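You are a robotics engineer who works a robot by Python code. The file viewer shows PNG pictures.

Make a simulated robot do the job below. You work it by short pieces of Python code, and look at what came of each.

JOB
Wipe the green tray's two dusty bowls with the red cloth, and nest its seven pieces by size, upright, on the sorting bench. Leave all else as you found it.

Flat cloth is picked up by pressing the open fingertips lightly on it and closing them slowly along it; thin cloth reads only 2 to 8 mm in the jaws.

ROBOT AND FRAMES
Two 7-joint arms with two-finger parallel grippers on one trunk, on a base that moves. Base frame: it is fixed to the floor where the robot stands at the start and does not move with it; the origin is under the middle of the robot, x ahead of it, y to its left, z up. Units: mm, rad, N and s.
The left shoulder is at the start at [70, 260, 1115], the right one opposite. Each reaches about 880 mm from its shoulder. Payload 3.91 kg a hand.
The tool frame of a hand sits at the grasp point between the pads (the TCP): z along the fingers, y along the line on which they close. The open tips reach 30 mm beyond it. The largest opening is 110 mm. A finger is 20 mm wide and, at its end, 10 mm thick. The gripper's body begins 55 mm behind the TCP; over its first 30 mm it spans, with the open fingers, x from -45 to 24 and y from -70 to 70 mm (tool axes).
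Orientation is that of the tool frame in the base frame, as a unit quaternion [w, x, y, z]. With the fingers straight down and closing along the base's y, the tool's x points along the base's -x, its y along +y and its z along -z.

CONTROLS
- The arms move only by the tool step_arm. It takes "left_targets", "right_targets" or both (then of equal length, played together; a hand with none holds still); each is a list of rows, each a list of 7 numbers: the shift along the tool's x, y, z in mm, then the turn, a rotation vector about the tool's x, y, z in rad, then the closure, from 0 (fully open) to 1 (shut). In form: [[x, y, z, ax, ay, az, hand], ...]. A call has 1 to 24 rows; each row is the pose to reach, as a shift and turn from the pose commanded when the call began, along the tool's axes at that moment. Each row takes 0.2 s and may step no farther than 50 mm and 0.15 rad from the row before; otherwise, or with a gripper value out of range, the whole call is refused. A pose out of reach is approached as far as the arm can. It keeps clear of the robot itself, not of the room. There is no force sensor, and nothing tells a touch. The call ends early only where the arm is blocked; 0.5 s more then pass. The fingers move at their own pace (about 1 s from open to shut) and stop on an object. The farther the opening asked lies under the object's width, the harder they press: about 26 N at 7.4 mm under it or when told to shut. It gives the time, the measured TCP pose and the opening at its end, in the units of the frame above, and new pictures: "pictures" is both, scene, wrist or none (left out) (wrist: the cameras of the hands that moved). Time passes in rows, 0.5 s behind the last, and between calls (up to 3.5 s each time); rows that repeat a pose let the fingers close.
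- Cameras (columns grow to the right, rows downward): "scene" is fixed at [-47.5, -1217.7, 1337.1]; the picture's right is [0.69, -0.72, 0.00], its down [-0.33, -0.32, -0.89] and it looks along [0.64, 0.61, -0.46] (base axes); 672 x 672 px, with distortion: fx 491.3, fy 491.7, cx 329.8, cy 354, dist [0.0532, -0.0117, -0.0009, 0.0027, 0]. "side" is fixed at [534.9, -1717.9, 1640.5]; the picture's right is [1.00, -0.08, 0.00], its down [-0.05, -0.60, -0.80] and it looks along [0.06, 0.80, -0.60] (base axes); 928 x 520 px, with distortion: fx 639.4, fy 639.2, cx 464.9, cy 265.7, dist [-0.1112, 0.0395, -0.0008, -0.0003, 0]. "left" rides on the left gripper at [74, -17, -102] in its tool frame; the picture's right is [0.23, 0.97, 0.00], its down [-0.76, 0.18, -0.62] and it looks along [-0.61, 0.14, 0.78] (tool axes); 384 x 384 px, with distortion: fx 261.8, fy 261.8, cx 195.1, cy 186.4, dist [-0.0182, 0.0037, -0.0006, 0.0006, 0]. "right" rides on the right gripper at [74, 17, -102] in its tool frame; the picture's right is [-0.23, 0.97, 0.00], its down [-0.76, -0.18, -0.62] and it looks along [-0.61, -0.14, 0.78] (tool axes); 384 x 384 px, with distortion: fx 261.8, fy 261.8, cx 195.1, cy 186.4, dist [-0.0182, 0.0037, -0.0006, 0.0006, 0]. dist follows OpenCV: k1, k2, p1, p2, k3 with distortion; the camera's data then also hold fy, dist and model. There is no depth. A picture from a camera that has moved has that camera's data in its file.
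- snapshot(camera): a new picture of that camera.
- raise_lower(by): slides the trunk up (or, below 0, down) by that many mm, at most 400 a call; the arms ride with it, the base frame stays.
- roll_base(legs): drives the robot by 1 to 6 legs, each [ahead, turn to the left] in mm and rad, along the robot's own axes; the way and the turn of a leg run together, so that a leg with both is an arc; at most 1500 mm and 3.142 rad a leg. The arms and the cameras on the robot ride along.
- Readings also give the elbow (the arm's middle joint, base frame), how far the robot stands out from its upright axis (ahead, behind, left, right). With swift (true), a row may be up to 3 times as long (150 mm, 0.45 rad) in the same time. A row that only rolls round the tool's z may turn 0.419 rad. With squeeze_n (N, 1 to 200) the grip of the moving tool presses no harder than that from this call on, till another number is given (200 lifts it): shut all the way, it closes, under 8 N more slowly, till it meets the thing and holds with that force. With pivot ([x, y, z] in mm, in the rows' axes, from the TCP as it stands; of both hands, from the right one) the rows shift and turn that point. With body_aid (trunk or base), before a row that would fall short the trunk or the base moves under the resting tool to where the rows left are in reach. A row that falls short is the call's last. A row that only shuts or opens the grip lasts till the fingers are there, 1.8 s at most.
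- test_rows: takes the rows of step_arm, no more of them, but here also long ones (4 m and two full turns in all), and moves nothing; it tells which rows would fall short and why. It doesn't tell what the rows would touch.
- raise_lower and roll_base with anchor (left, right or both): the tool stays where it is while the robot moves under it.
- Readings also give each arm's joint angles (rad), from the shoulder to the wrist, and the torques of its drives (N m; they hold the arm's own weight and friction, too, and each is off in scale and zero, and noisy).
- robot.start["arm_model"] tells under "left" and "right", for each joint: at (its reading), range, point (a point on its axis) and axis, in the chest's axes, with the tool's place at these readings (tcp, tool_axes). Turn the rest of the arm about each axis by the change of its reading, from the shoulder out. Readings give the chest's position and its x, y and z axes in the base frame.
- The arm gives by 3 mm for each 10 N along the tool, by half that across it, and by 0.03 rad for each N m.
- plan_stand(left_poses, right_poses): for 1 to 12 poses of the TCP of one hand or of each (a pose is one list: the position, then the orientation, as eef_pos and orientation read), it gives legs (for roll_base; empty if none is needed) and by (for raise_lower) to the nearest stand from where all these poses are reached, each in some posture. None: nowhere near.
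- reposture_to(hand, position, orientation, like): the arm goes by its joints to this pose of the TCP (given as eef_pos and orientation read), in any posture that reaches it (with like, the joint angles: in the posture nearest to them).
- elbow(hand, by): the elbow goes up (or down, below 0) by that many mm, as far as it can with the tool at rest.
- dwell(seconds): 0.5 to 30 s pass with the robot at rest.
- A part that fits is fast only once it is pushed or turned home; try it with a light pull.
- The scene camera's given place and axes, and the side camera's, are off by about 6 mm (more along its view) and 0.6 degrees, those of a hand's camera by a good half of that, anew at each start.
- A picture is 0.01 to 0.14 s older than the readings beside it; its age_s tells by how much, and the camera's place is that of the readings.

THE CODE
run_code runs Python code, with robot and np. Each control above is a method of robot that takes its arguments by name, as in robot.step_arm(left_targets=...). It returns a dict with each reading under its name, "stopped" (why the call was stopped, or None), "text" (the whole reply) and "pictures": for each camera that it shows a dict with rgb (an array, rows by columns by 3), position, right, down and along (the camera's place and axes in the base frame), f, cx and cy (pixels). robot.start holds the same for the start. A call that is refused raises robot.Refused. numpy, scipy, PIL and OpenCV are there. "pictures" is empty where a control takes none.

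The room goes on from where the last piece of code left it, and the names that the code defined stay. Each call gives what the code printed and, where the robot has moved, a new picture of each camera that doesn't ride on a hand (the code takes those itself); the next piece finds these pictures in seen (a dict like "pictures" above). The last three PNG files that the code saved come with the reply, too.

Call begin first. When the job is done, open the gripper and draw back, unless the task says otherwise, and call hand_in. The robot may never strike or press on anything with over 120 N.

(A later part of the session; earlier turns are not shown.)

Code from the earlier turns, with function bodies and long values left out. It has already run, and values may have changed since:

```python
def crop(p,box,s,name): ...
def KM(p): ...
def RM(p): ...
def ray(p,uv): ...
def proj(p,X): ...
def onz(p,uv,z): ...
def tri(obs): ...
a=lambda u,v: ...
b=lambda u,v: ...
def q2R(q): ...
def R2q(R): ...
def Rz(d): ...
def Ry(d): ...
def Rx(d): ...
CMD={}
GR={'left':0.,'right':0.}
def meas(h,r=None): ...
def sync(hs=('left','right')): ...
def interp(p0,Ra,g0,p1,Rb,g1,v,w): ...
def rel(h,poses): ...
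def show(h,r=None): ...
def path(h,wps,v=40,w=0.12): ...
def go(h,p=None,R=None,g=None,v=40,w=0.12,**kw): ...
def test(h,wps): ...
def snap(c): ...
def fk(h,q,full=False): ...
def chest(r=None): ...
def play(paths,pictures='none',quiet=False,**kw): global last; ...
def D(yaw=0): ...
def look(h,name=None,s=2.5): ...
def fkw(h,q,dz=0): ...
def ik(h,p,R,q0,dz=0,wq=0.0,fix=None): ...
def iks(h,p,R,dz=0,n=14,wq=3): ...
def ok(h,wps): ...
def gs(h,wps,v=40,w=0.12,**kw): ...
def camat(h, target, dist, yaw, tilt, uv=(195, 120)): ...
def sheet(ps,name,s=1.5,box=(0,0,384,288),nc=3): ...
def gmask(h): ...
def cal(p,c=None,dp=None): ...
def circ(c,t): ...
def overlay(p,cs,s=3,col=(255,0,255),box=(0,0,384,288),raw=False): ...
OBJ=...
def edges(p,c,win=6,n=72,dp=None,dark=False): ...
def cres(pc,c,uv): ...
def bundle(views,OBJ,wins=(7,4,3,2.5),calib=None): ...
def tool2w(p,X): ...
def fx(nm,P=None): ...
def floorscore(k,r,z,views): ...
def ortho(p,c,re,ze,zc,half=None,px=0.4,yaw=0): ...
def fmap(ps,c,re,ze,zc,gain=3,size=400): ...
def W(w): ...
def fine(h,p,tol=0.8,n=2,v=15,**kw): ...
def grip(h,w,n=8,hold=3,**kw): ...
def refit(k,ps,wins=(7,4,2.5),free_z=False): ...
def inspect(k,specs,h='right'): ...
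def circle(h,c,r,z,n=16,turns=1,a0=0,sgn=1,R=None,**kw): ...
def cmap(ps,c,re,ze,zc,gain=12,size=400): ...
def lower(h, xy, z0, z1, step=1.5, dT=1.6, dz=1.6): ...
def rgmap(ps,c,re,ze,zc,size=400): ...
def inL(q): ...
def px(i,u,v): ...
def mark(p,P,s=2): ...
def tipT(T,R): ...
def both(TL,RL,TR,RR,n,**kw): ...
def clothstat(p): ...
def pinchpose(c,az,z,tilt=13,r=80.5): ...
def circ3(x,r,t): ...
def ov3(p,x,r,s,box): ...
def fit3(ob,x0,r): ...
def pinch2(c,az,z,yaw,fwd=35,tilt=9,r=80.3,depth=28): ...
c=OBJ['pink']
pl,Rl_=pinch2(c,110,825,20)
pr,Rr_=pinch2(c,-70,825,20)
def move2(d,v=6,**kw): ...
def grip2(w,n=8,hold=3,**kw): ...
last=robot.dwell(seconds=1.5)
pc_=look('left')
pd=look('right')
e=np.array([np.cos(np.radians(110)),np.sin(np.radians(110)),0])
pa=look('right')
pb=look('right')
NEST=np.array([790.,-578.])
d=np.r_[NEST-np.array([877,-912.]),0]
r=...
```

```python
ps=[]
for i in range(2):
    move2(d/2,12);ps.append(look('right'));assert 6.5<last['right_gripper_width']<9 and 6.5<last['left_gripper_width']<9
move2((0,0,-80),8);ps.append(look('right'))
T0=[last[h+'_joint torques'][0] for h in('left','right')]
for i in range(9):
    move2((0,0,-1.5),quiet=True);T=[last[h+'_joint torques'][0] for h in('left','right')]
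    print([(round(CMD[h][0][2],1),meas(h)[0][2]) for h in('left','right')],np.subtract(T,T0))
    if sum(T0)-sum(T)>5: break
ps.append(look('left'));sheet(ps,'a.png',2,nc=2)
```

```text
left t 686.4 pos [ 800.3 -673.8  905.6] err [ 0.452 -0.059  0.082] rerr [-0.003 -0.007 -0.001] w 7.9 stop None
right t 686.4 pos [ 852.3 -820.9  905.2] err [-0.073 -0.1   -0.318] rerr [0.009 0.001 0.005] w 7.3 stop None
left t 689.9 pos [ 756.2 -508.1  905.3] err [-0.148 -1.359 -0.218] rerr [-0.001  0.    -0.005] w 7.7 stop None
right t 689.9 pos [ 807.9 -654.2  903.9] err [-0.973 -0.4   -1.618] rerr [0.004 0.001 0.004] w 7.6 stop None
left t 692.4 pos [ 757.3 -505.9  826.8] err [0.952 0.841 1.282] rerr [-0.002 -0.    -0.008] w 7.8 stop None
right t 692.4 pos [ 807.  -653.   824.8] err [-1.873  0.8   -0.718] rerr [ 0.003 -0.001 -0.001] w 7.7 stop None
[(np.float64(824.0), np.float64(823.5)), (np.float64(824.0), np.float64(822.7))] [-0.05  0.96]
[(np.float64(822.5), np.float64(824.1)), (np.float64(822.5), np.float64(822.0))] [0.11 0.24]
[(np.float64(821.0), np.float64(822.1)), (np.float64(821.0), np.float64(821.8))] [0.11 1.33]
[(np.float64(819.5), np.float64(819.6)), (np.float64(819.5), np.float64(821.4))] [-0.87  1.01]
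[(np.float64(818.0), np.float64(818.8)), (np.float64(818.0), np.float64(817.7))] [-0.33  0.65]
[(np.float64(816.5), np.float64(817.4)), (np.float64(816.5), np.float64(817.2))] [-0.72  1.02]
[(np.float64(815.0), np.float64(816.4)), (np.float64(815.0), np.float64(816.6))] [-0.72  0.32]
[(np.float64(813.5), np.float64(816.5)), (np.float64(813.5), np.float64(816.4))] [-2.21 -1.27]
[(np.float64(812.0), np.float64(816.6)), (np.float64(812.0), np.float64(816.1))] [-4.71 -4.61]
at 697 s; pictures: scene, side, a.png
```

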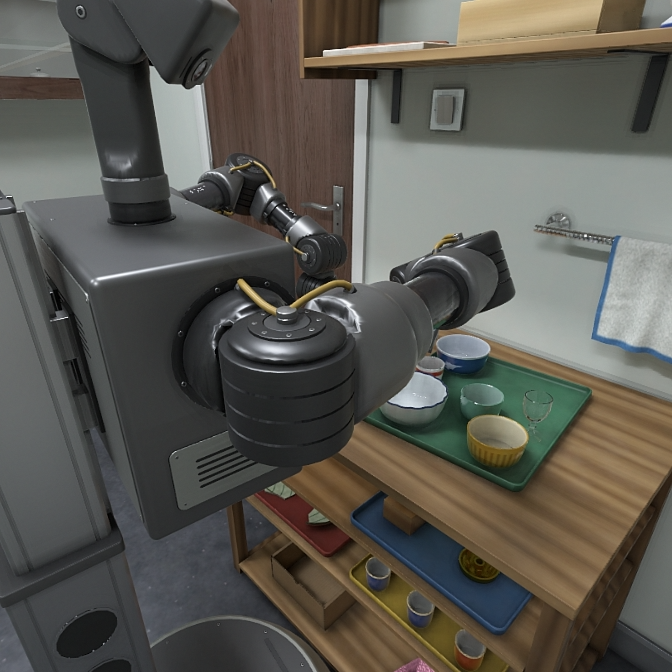

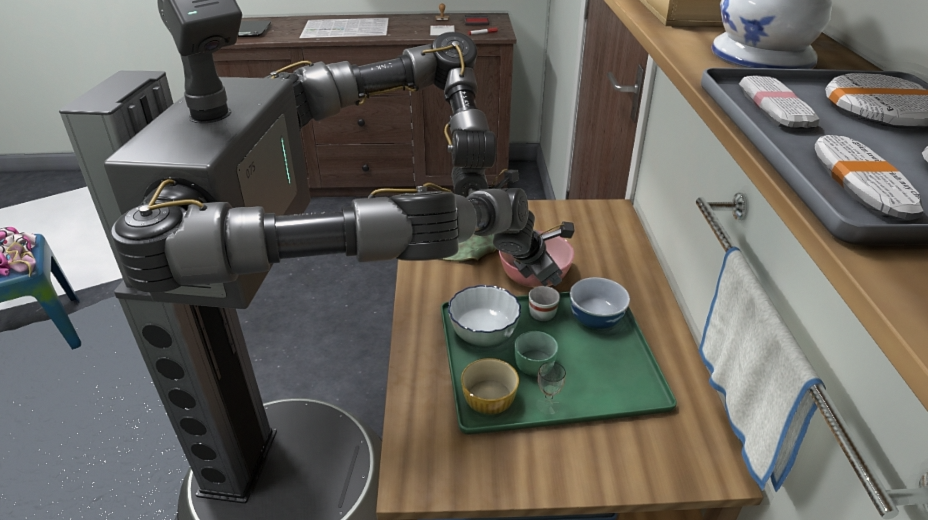

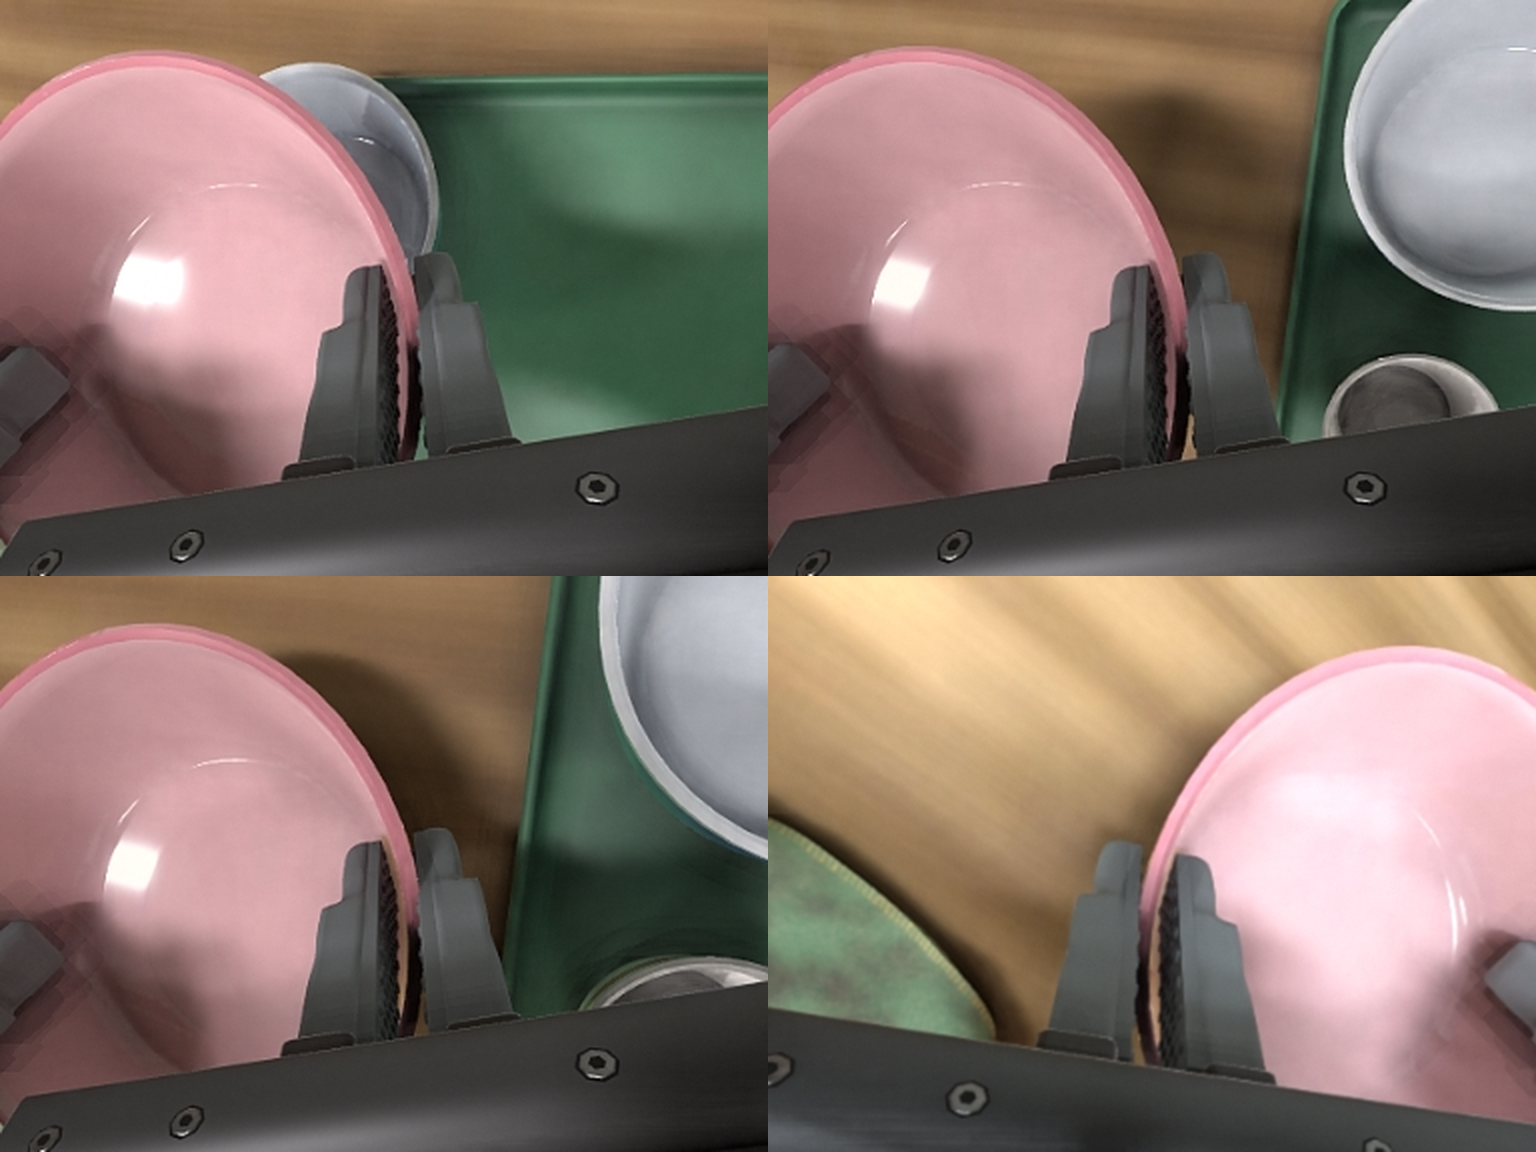

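```python
move2((0,0,2.5),quiet=True);grip2(28,6,2);move2((0,0,90),12)
gs('left',[((680,-380,1000),Ry(-15)@D(0),0),((600,-300,1020),D(0))],v=30)
gs('right',[((720,-760,980),Ry(-10)@D(0),0),((660,-900,1000),D(0))],v=30)
last=robot.roll_base(legs=[[0,0.5]]);sync();print(last['robot x, y, heading'],last['stopped'],last['left_eef_pos'],last['right_eef_pos'],last['right_joint angles'])
OBJ['pink']=np.array([790,-578,819.7,82.3])
PV=inspect('pink',[(300,0,15),(300,-60,10),(300,40,10)]);refit('pink',PV,wins=(10,6,3),free_z=True)
WV=inspect('white',[(280,0,10),(280,-50,10)]);refit('white',WV,wins=(6,3))
sheet([overlay(p,OBJ.values(),1) for p in PV+WV],'a.png')
```

```text
left t 700.2 pos [ 756.6 -508.2  816.3] err [ 0.252 -1.459  1.782] rerr [-0.001  0.     0.001] w 28.2 stop None
right t 700.2 pos [ 807.4 -653.3  815.1] err [-1.473  0.5    0.582] rerr [-0.    -0.002  0.004] w 28.6 stop None
left t 702.4 pos [ 755.5 -506.9  904.4] err [-0.848 -0.159 -0.118] rerr [-0.003  0.002  0.   ] w 28.2 stop None
right t 702.4 pos [ 808.5 -654.1  904.1] err [-0.373 -0.3   -0.418] rerr [ 0.    -0.002  0.002] w 28.6 stop None
STOPPED None time: 704.9
left_eef_pos: [603.0, -302.0, 1018.3]
left_orientation: [0.001, 1.0, -0.002, 0.004]
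left_gripper_width: 110.2
left_joint angles: [2.765, 1.129, -2.546, 2.169, -1.47, 0.428, -0.55]
left_joint torques: [8.83, -13.74, 4.77, -3.19, 0.11, 0.26, 0.15]
left_elbow: [417.7, -140.1, 1280.0]
left hand out of reach, approached as far as the arm can: row 10 (row 10: joint 3, 5 at its end (1 is at the shoulder); short by 4.0 mm and 0.0 rad)
right_eef_pos: [808.0, -654.4, 904.1]
right_orientation: [-0.126, 0.94, 0.143, 0.283]
right_gripper_width: 28.6
right_joint angles: [1.744, -0.227, -1.967, 1.11, -0.74, -0.044, -0.628]
right_joint torques: [25.27, 1.19, 6.48, -2.57, 0.87, -0.72, 0.13]
right_elbow: [541.1, -920.3, 1181.4]
left joints allow a turn about the tool's z of: [2.443, -3.491]
trunk travel left (down, up): [-641.0, 299.0]
robot x, y, heading: [151.8, -694.9, -0.19]
stands out: [676.0, 284.0, 677.0, 328.0]
chest position: [150.5, -693.7, 1131.4]
chest axes: [[0.9815, -0.1916, -0.0004], [0.1916, 0.9815, -0.0003], [0.0004, 0.0002, 1.0]]
left t 704.9 pos [ 603.  -302.  1018.3] err [ 3.  -2.  -1.7] rerr [-0.002 -0.008 -0.004] w 110.2 stop None
Traceback (most recent call last):
  File "code81", line 3, in <module>
    gs('left',[((680,-380,1000),Ry(-15)@D(0),0),((600,-300,1020),D(0))],v=30)
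    ~~^^^^^^^^^^^^^^^^^^^^^^^^^^^^^^^^^^^^^^^^^^^^^^^^^^^^^^^^^^^^^^^^^^^^^^^
  File "code17", line 9, in gs
    return play({h:path(h,wps,v,w)},**kw)
  File "code5", line 28, in play
    print('STOPPED',last['stopped'],last['text']);[show(h) for h in paths];sync(list(paths));raise RuntimeError('stopped')
                                                                                             ^^^^^^^^^^^^^^^^^^^^^^^^^^^^^
RuntimeError: stopped
at 705 s; pictures: scene, side
```

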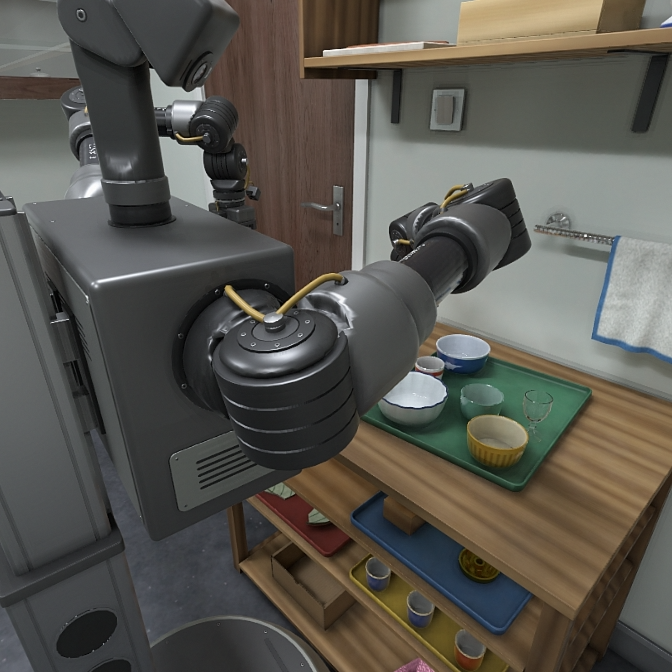

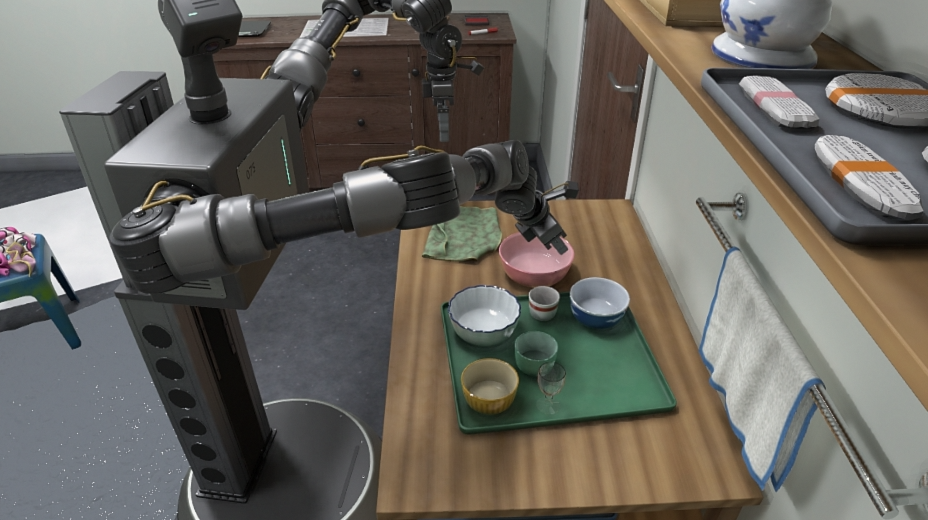

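```python
gs('left',[((610,-370,1030),D(0))],v=30)
gs('right',[((720,-760,980),Ry(-10)@D(0),0),((660,-900,1000),D(0))],v=30)
last=robot.roll_base(legs=[[0,0.5]]);sync();print(last['robot x, y, heading'],last['stopped'],last['left_eef_pos'],last['right_eef_pos'],last['right_joint angles'])
OBJ['pink']=np.array([790,-578,819.7,82.3])
PV=inspect('pink',[(300,0,15),(300,-60,10),(300,40,10)]);refit('pink',PV,wins=(10,6,3),free_z=True)
WV=inspect('white',[(280,0,10),(280,-50,10)]);refit('white',WV,wins=(6,3))
sheet([overlay(p,OBJ.values(),1) for p in PV+WV],'a.png')
```

```text
left t 706.1 pos [ 609.5 -369.9 1031.3] err [-0.5  0.1  1.3] rerr [0.004 0.004 0.006] w 110.2 stop None
right t 709.0 pos [ 659.6 -903.5  999.7] err [-0.4 -3.5 -0.3] rerr [ 0.002 -0.002  0.002] w 109.6 stop None
[153.5, -696.1, 0.298] None [402.7, -191.5, 1031.0] [697.2, -635.5, 1000.4] [2.094, 0.19, -1.988, 1.607, -1.243, 0.501, -0.374]
pink [ 790.525 -578.545  817.963   82.3  ] med 0.23 n 217
white [ 653.644 -763.073  822.5     68.8  ] med 0.83 n 137
at 722 s; pictures: scene, side, a.png
```

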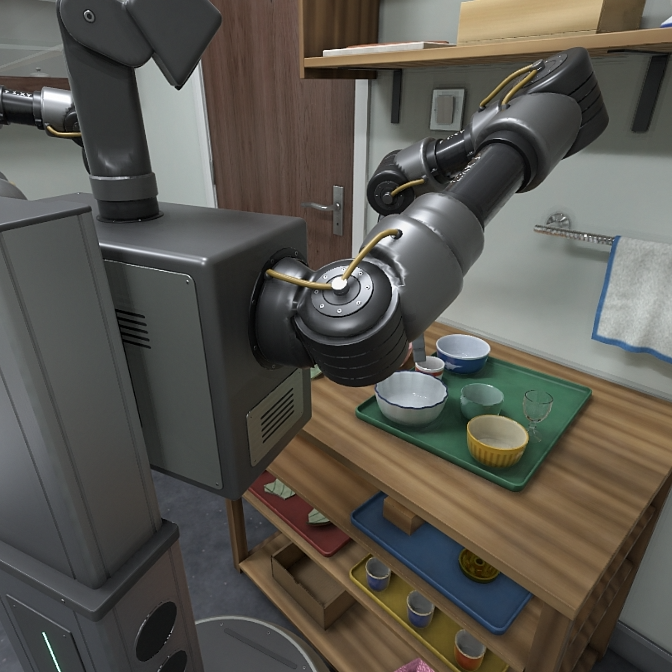

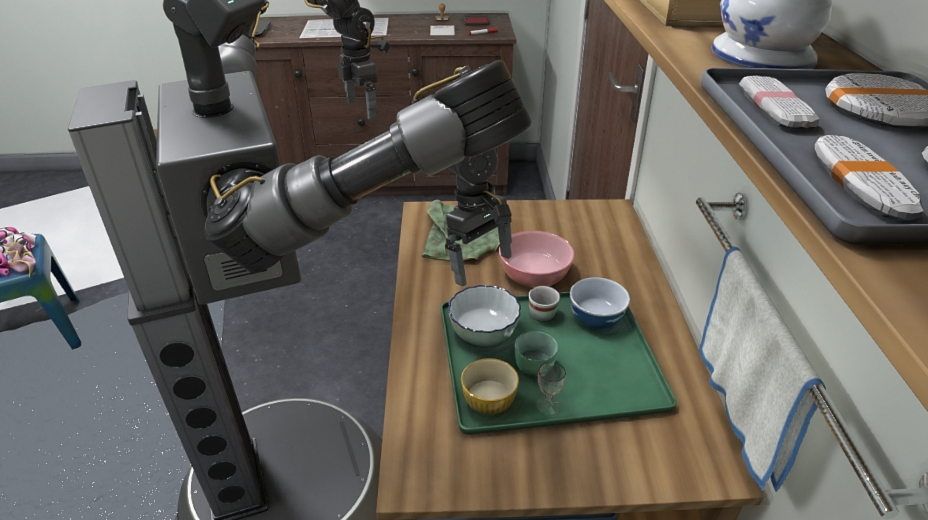

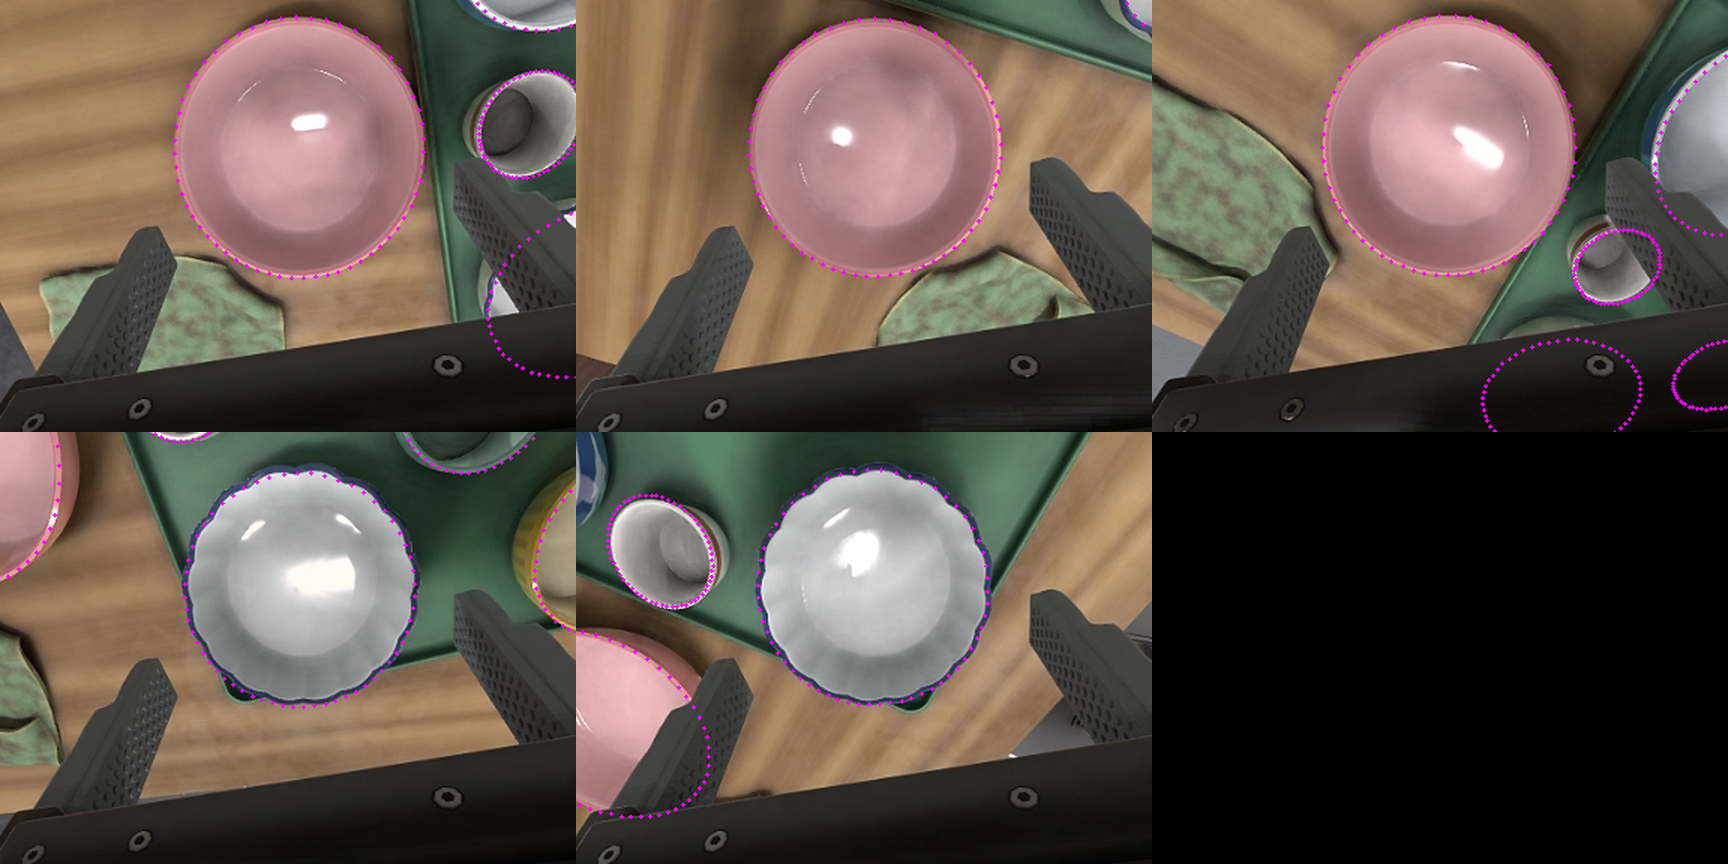

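```python
NEST=OBJ['pink'][:2].copy()
def pickin(k,yaw,w0,w1,depth=20,wmax=None):
    c=OBJ[k];z=c[2]-depth+30
    assert ok('right',[((c[0],c[1],910),D(yaw)),((c[0],c[1],z),None),((c[0],c[1],940),None),((*NEST,940),None),((*NEST,835),None)])
    go('right',(c[0],c[1],910),D(yaw),W(w0),v=30,quiet=True);go('right',(c[0],c[1],z+35),v=15,quiet=True)
    e=meas('right')[0]-CMD['right'][0];go('right',np.array([c[0],c[1],z])-np.clip(e,-3,3)*.7,v=8)
    grip('right',w1,7);w=last['right_gripper_width'];zg=meas('right')[0][2];pa=look('right')
    assert w<w1-3,w
    go('right',CMD['right'][0]+[0,0,12],v=4,quiet=True);pb=look('right')
    print('w',w,last['right_gripper_width'],'grip z',zg)
    return zg,[pa,pb]
def over(z,xy=None):
    xy=NEST if xy is None else xy
    p=CMD['right'][0];go('right',(p[0],p[1],z),v=10,quiet=True);go('right',(*xy,z),v=15,quiet=True)
    e=(meas('right')[0]-CMD['right'][0])[:2];show('right');return np.array(xy)-np.clip(e,-3,3)*.7
zg,ps=pickin('white',0,85,110)
xy=over(918);ps.append(look('right'))
print(lower('right',xy,zg+11,zg-6));ps.append(look('right'))
sheet(ps,'a.png',2,nc=2)
```

```text
right t 726.7 pos [ 653.2 -761.6  831.2] err [ 1.135  0.193 -1.02 ] rerr [ 0. -0. -0.] w 84.8 stop None
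right t 733.9 pos [ 653.7 -761.4  830.9] err [ 1.635  0.393 -1.32 ] rerr [-0.002 -0.    -0.   ] w 104.7 stop None
w 104.7 104.7 grip z 830.9
right t 740.4 pos [ 790.4 -579.4  916.6] err [-0.125 -0.855 -1.4  ] rerr [-0.002  0.004  0.002] w 104.7 stop None
  z 840.4 [ 790.8 -577.3  837.8] lag -1.9 dT -0.1 104.7
  z 838.9 [ 791.2 -578.2  837.8] lag -0.4 dT -0.1 104.7
  z 837.4 [ 791.1 -578.2  836.9] lag 0.2 dT 0.2 104.7
  z 835.9 [ 792.  -578.1  835.8] lag 0.6 dT 0.3 104.7
  z 834.4 [ 791.3 -579.3  833.9] lag 0.2 dT -0.0 104.7
  z 832.9 [ 791.4 -579.4  833.9] lag 1.7 dT -1.7 104.9
True
at 746 s; pictures: scene, side, a.png
```

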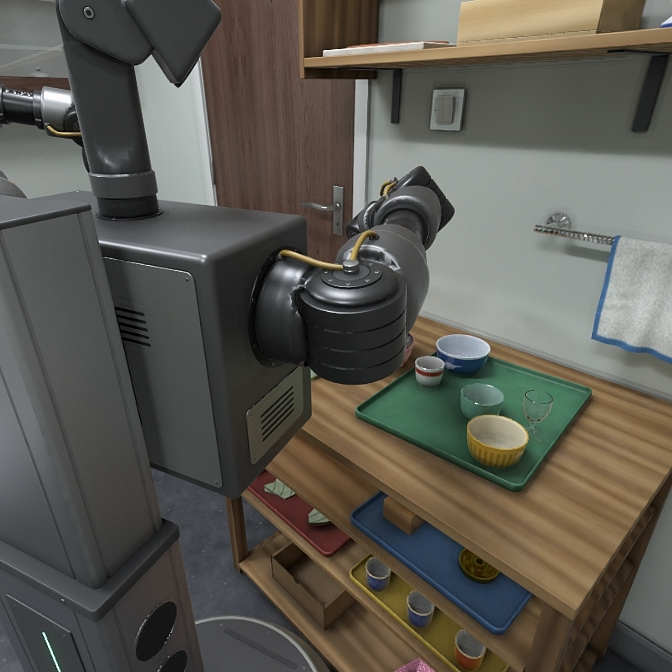

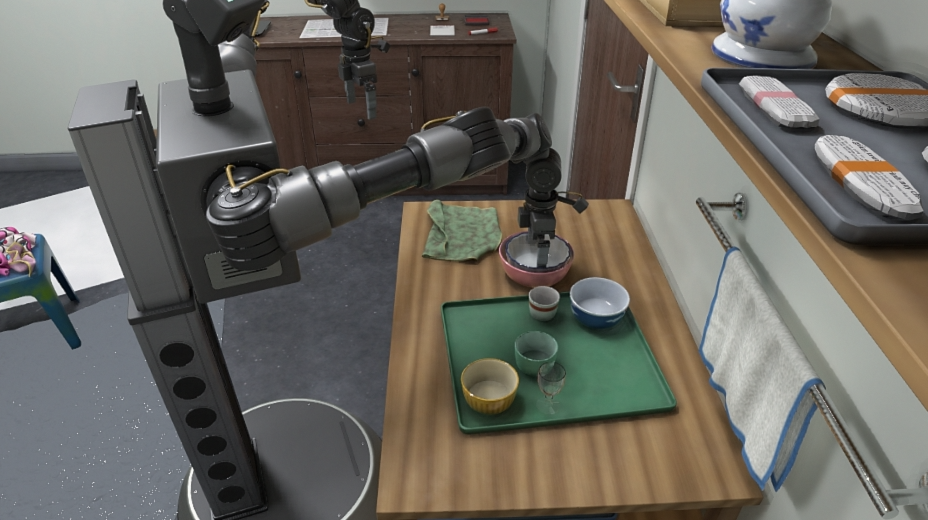

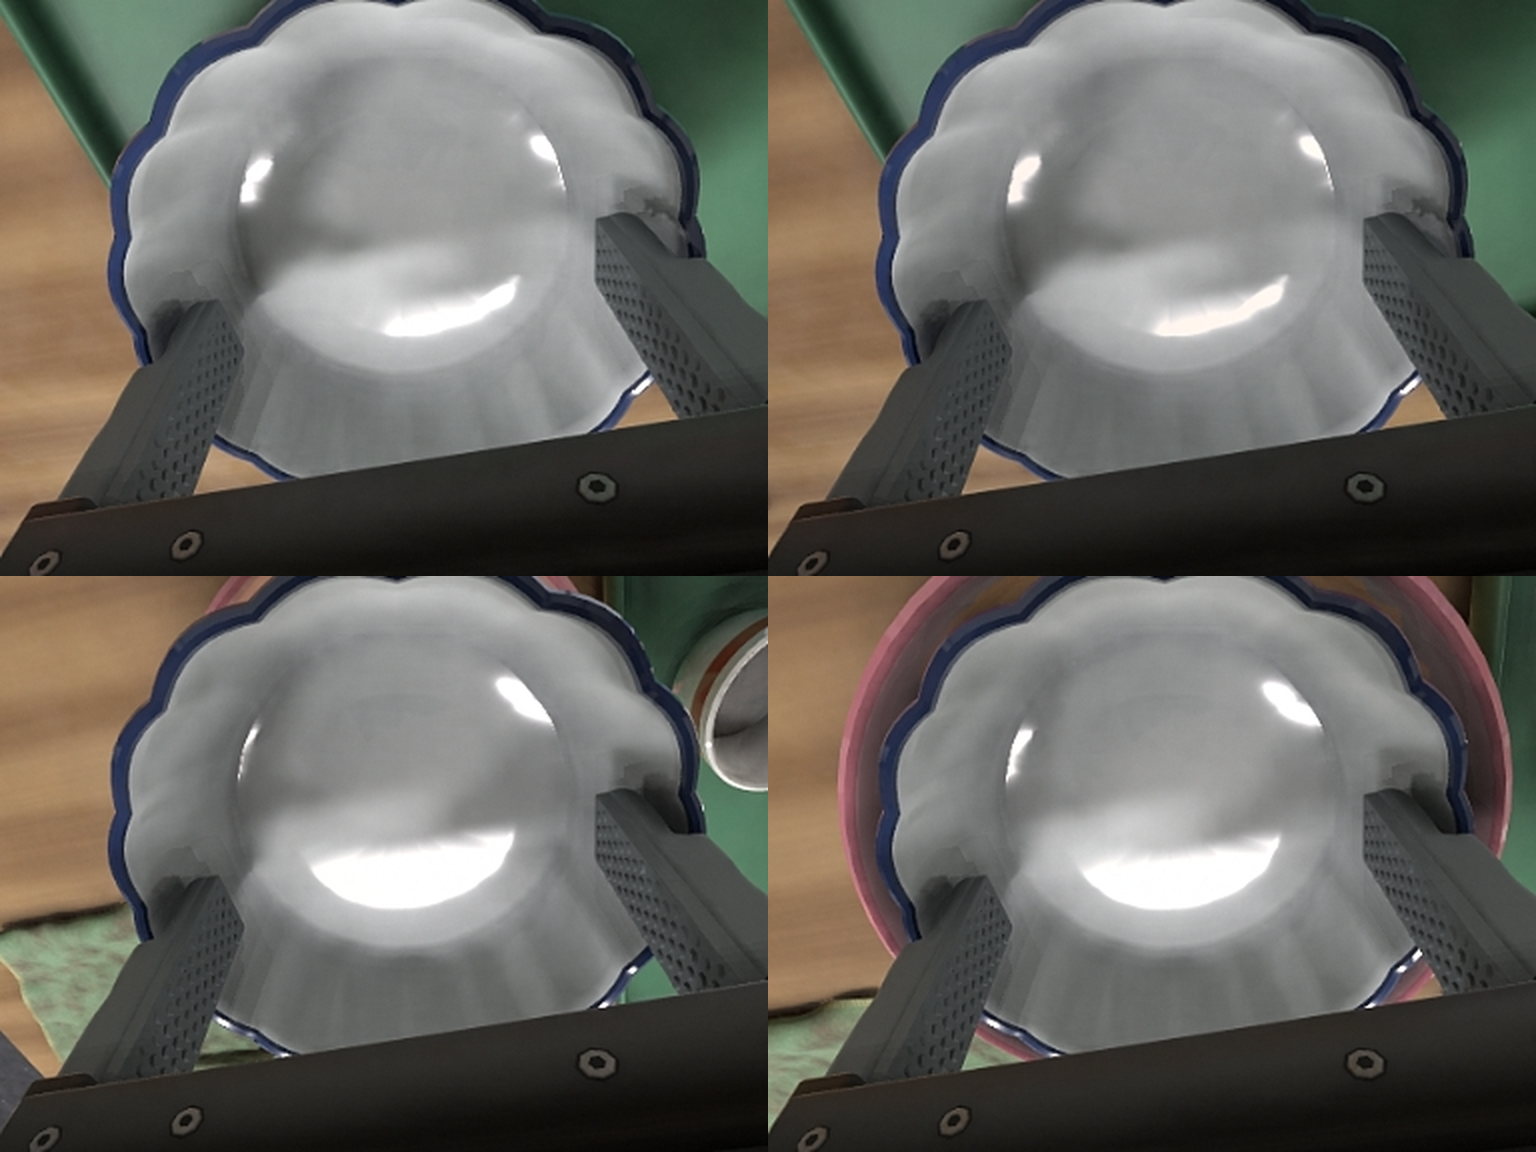

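```python
def release(k,w0,zrim,specs=((270,0,12),(270,-50,10))):
    grip('right',w0,4,2,quiet=True);p=CMD['right'][0];go('right',p+[0,0,35],v=8,quiet=True);go('right',p+[0,0,90],g=0,v=20,quiet=True)
    OBJ[k]=np.array([*NEST,zrim,OBJ[k][3]]);V=inspect(k,specs);refit(k,V,wins=(3.5,2.5));return V
V1=release('white',85,825.3)
V2=inspect('blue',[(270,-60,15),(270,-100,10)]);refit('blue',V2,wins=(4,2.5))
zg,ps=pickin('blue',-80,68,94)
sheet([overlay(p,OBJ.values(),1) for p in V1+V2]+ps,'a.png')
```

```text
white [ 791.14  -577.955  825.3     68.8  ] med 0.84 n 121
right hand would fall short: row 1 (row 1: joint 3 at its end (1 is at the shoulder); short by 6.0 mm and 0.279 rad; another posture of the arm reaches the last pose; with body_aid the robot looks for a place from which the rows are in reach)
blue [ 894.113 -740.303  819.152   59.546] med 0.15 n 73
right t 759.0 pos [ 895.  -739.7  828.7] err [ 2.068 -0.166  0.072] rerr [ 0.003  0.    -0.003] w 67.9 stop None
right t 771.2 pos [ 895.  -739.6  830.5] err [ 2.068 -0.066  1.872] rerr [ 0.001  0.002 -0.003] w 87.0 stop None
w 87.0 87.0 grip z 830.5
at 772 s; pictures: scene, side, a.png
```

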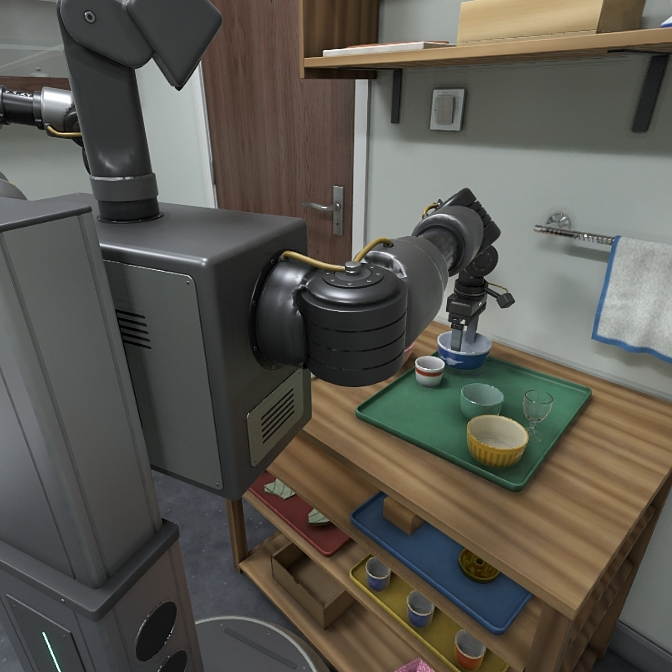

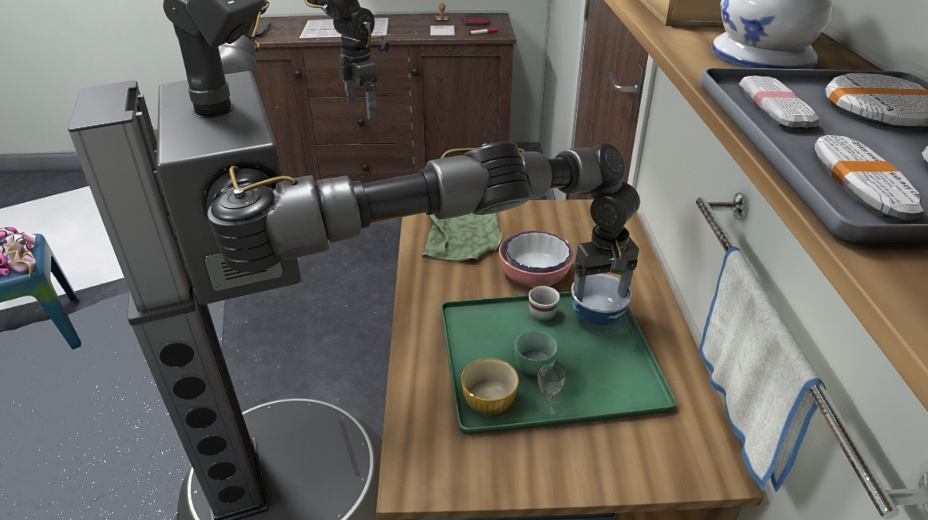

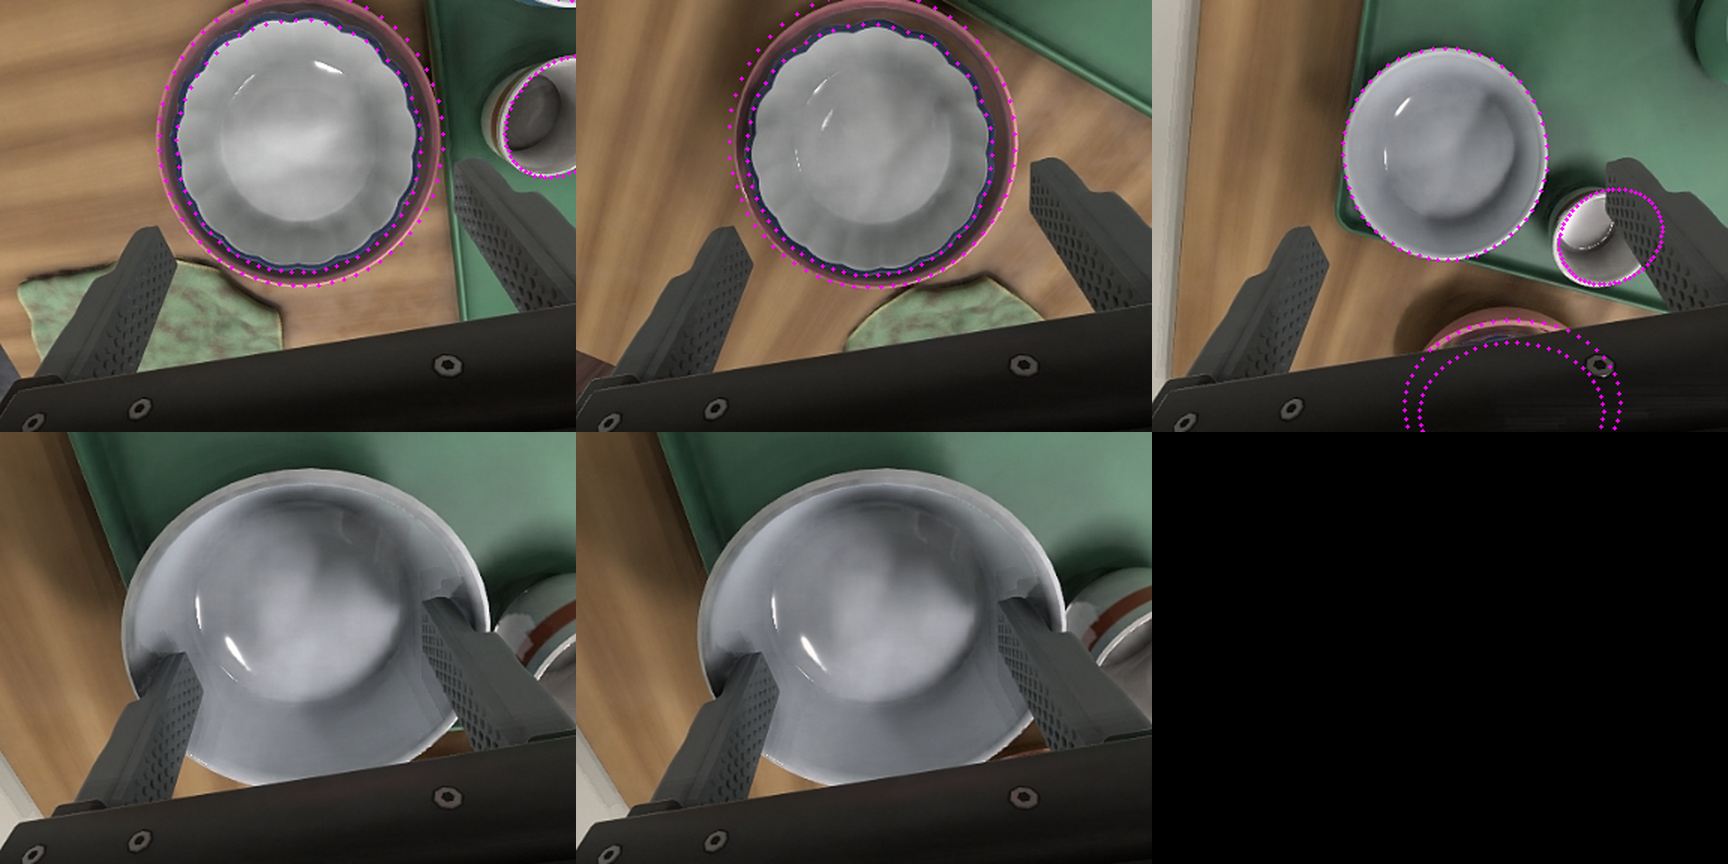

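```python
def inhand(k,p,zg):
    c=OBJ[k].copy();tp=p['tcp'][0];OBJ['tmp']=np.array([tp[0],tp[1],c[2]+tp[2]-zg,c[3]])
    cc=refit('tmp',[p],wins=(9,6,3));del OBJ['tmp'];off=cc[:2]-tp[:2];print('offset',off);return off,cc
off,cc=inhand('blue',ps[1],zg)
NEST=np.array([791.,-578.2])
xy=over(925,NEST-off*0.7);pa=look('right')
go('right',(*xy,880),v=8);pb=look('right')
sheet([overlay(ps[1],[cc],2),overlay(pb,[OBJ['white'],OBJ['pink']],2)],'a.png',1,(0,0,768,576))
crop(snap('side'),(470,170,610,310),5,'b.png')
```

```text
tmp [ 893.41  -741.694  828.952   59.546] med 0.06 n 40
offset [-2.39  -0.294]
right t 779.7 pos [ 793.4 -578.6  924.1] err [ 0.727 -0.606 -0.9  ] rerr [-0.002  0.001 -0.003] w 87.0 stop None
right t 781.6 pos [ 793.2 -578.2  879.5] err [ 1.035 -0.629 -0.5  ] rerr [ 0.     0.    -0.003] w 87.0 stop None
at 782 s; pictures: scene, side, a.png, b.png
```

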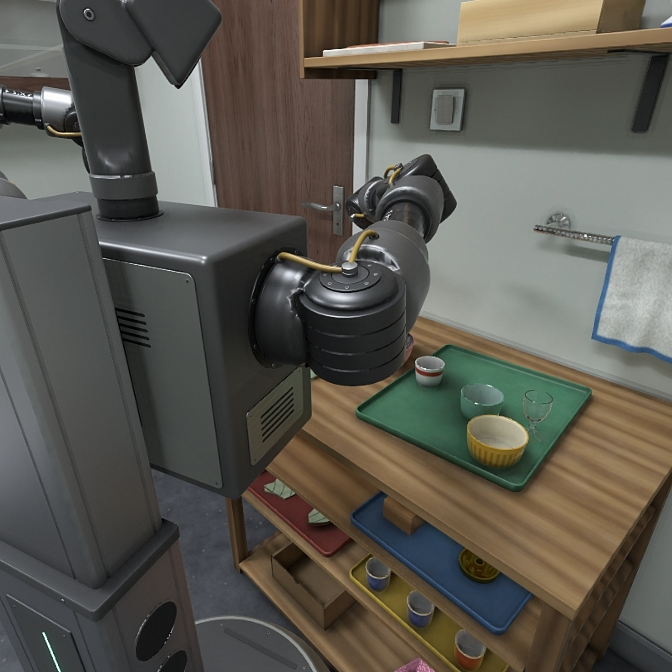

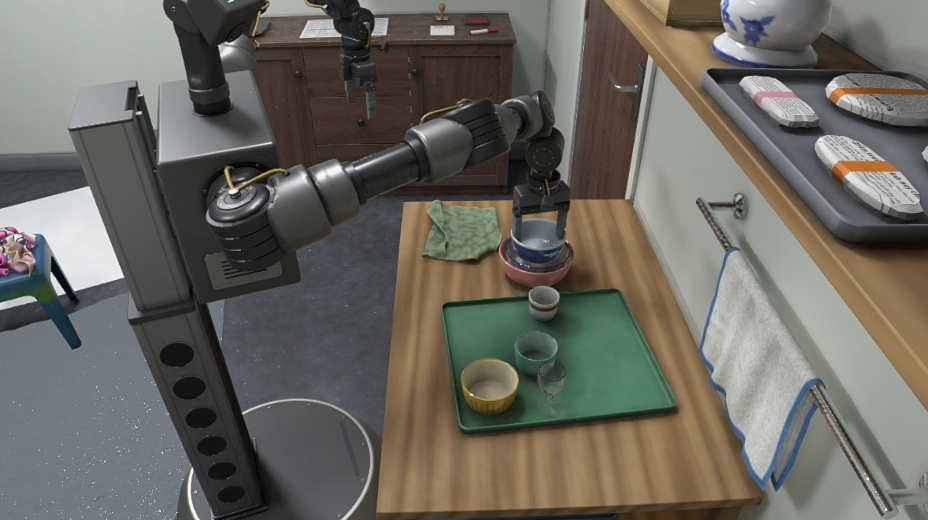

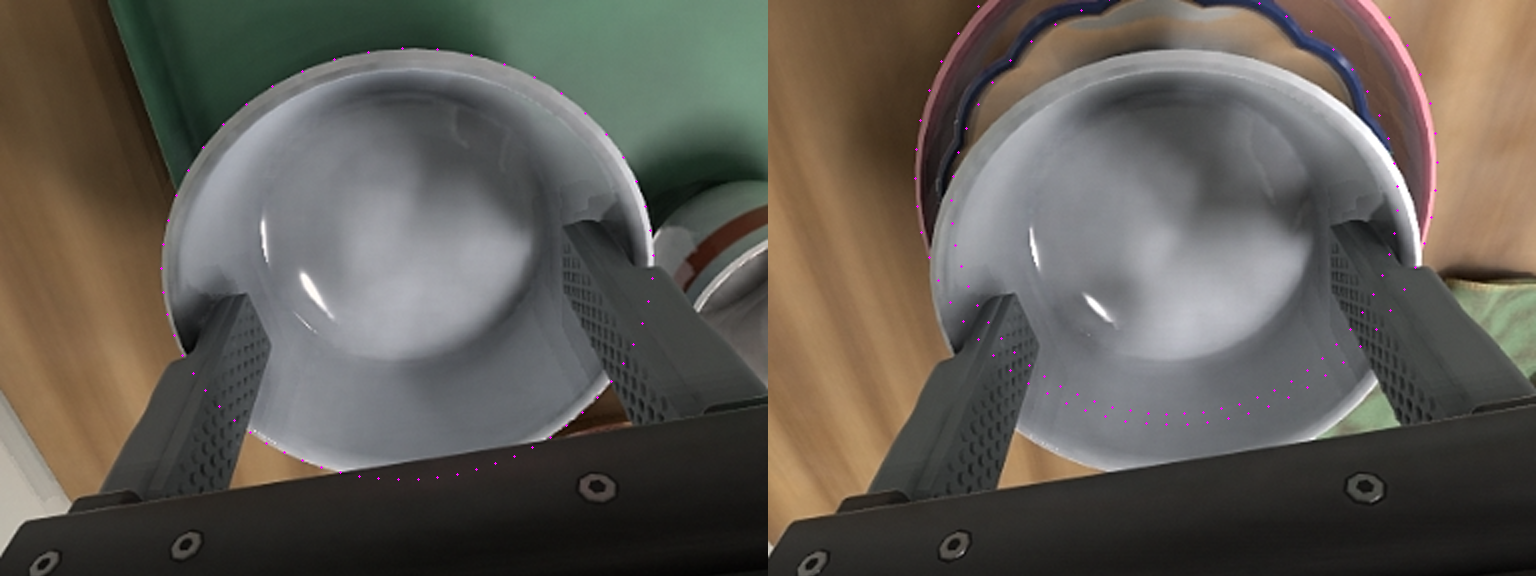

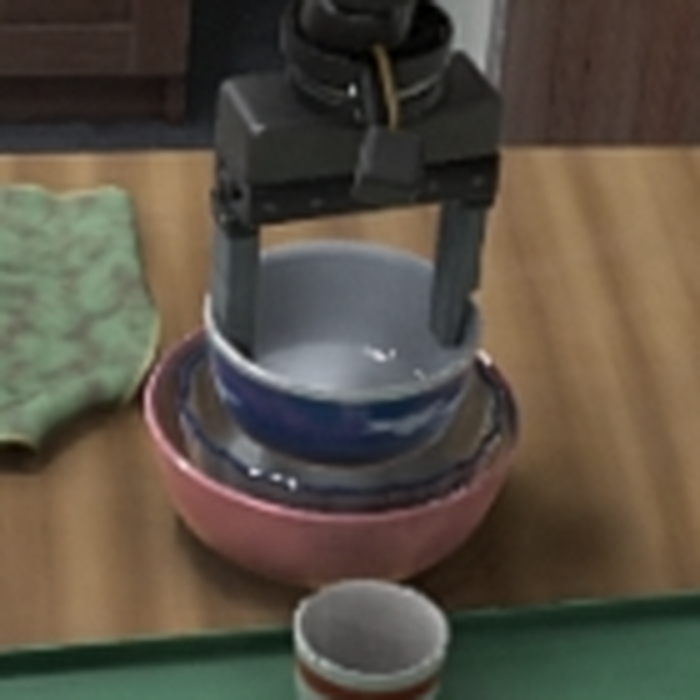

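```python
r_=lower('right',xy,zg+18,zg+2);print(r_);assert r_
dzb=meas('right')[0][2]-zg;print('raised by',dzb)
V1=release('blue',68,819.2+dzb)
V2=inspect('yellow',[(270,0,15),(270,-40,10)]);refit('yellow',V2,wins=(6,4,2.5))
sheet([overlay(p,OBJ.values(),1) for p in V1+V2],'a.png',2,nc=2)
```

```text
z 847.0 [ 793.5 -579.3  845.9] lag 0.8 dT 0.1 87.0
  z 845.5 [ 792.8 -579.7  845.8] lag 2.2 dT -0.2 87.0
  z 844.0 [ 793.9 -578.9  843.9] lag 1.8 dT -0.2 87.0
  z 842.5 [ 793.1 -578.1  842.2] lag 1.6 dT 0.4 87.0
  z 841.0 [ 792.3 -578.4  839.9] lag 0.8 dT 0.3 87.0
  z 839.5 [ 792.1 -578.9  840.5] lag 2.9 dT -0.1 87.0
  z 838.0 [ 792.1 -578.9  840.4] lag 4.3 dT -1.8 87.0
True
raised by 9.899999999999977
blue [ 790.595 -581.532  829.1     59.546] med 0.64 n 145
yellow [ 645.687 -949.602  819.      49.64 ] med 0.42 n 141
at 803 s; pictures: scene, side, a.png
```

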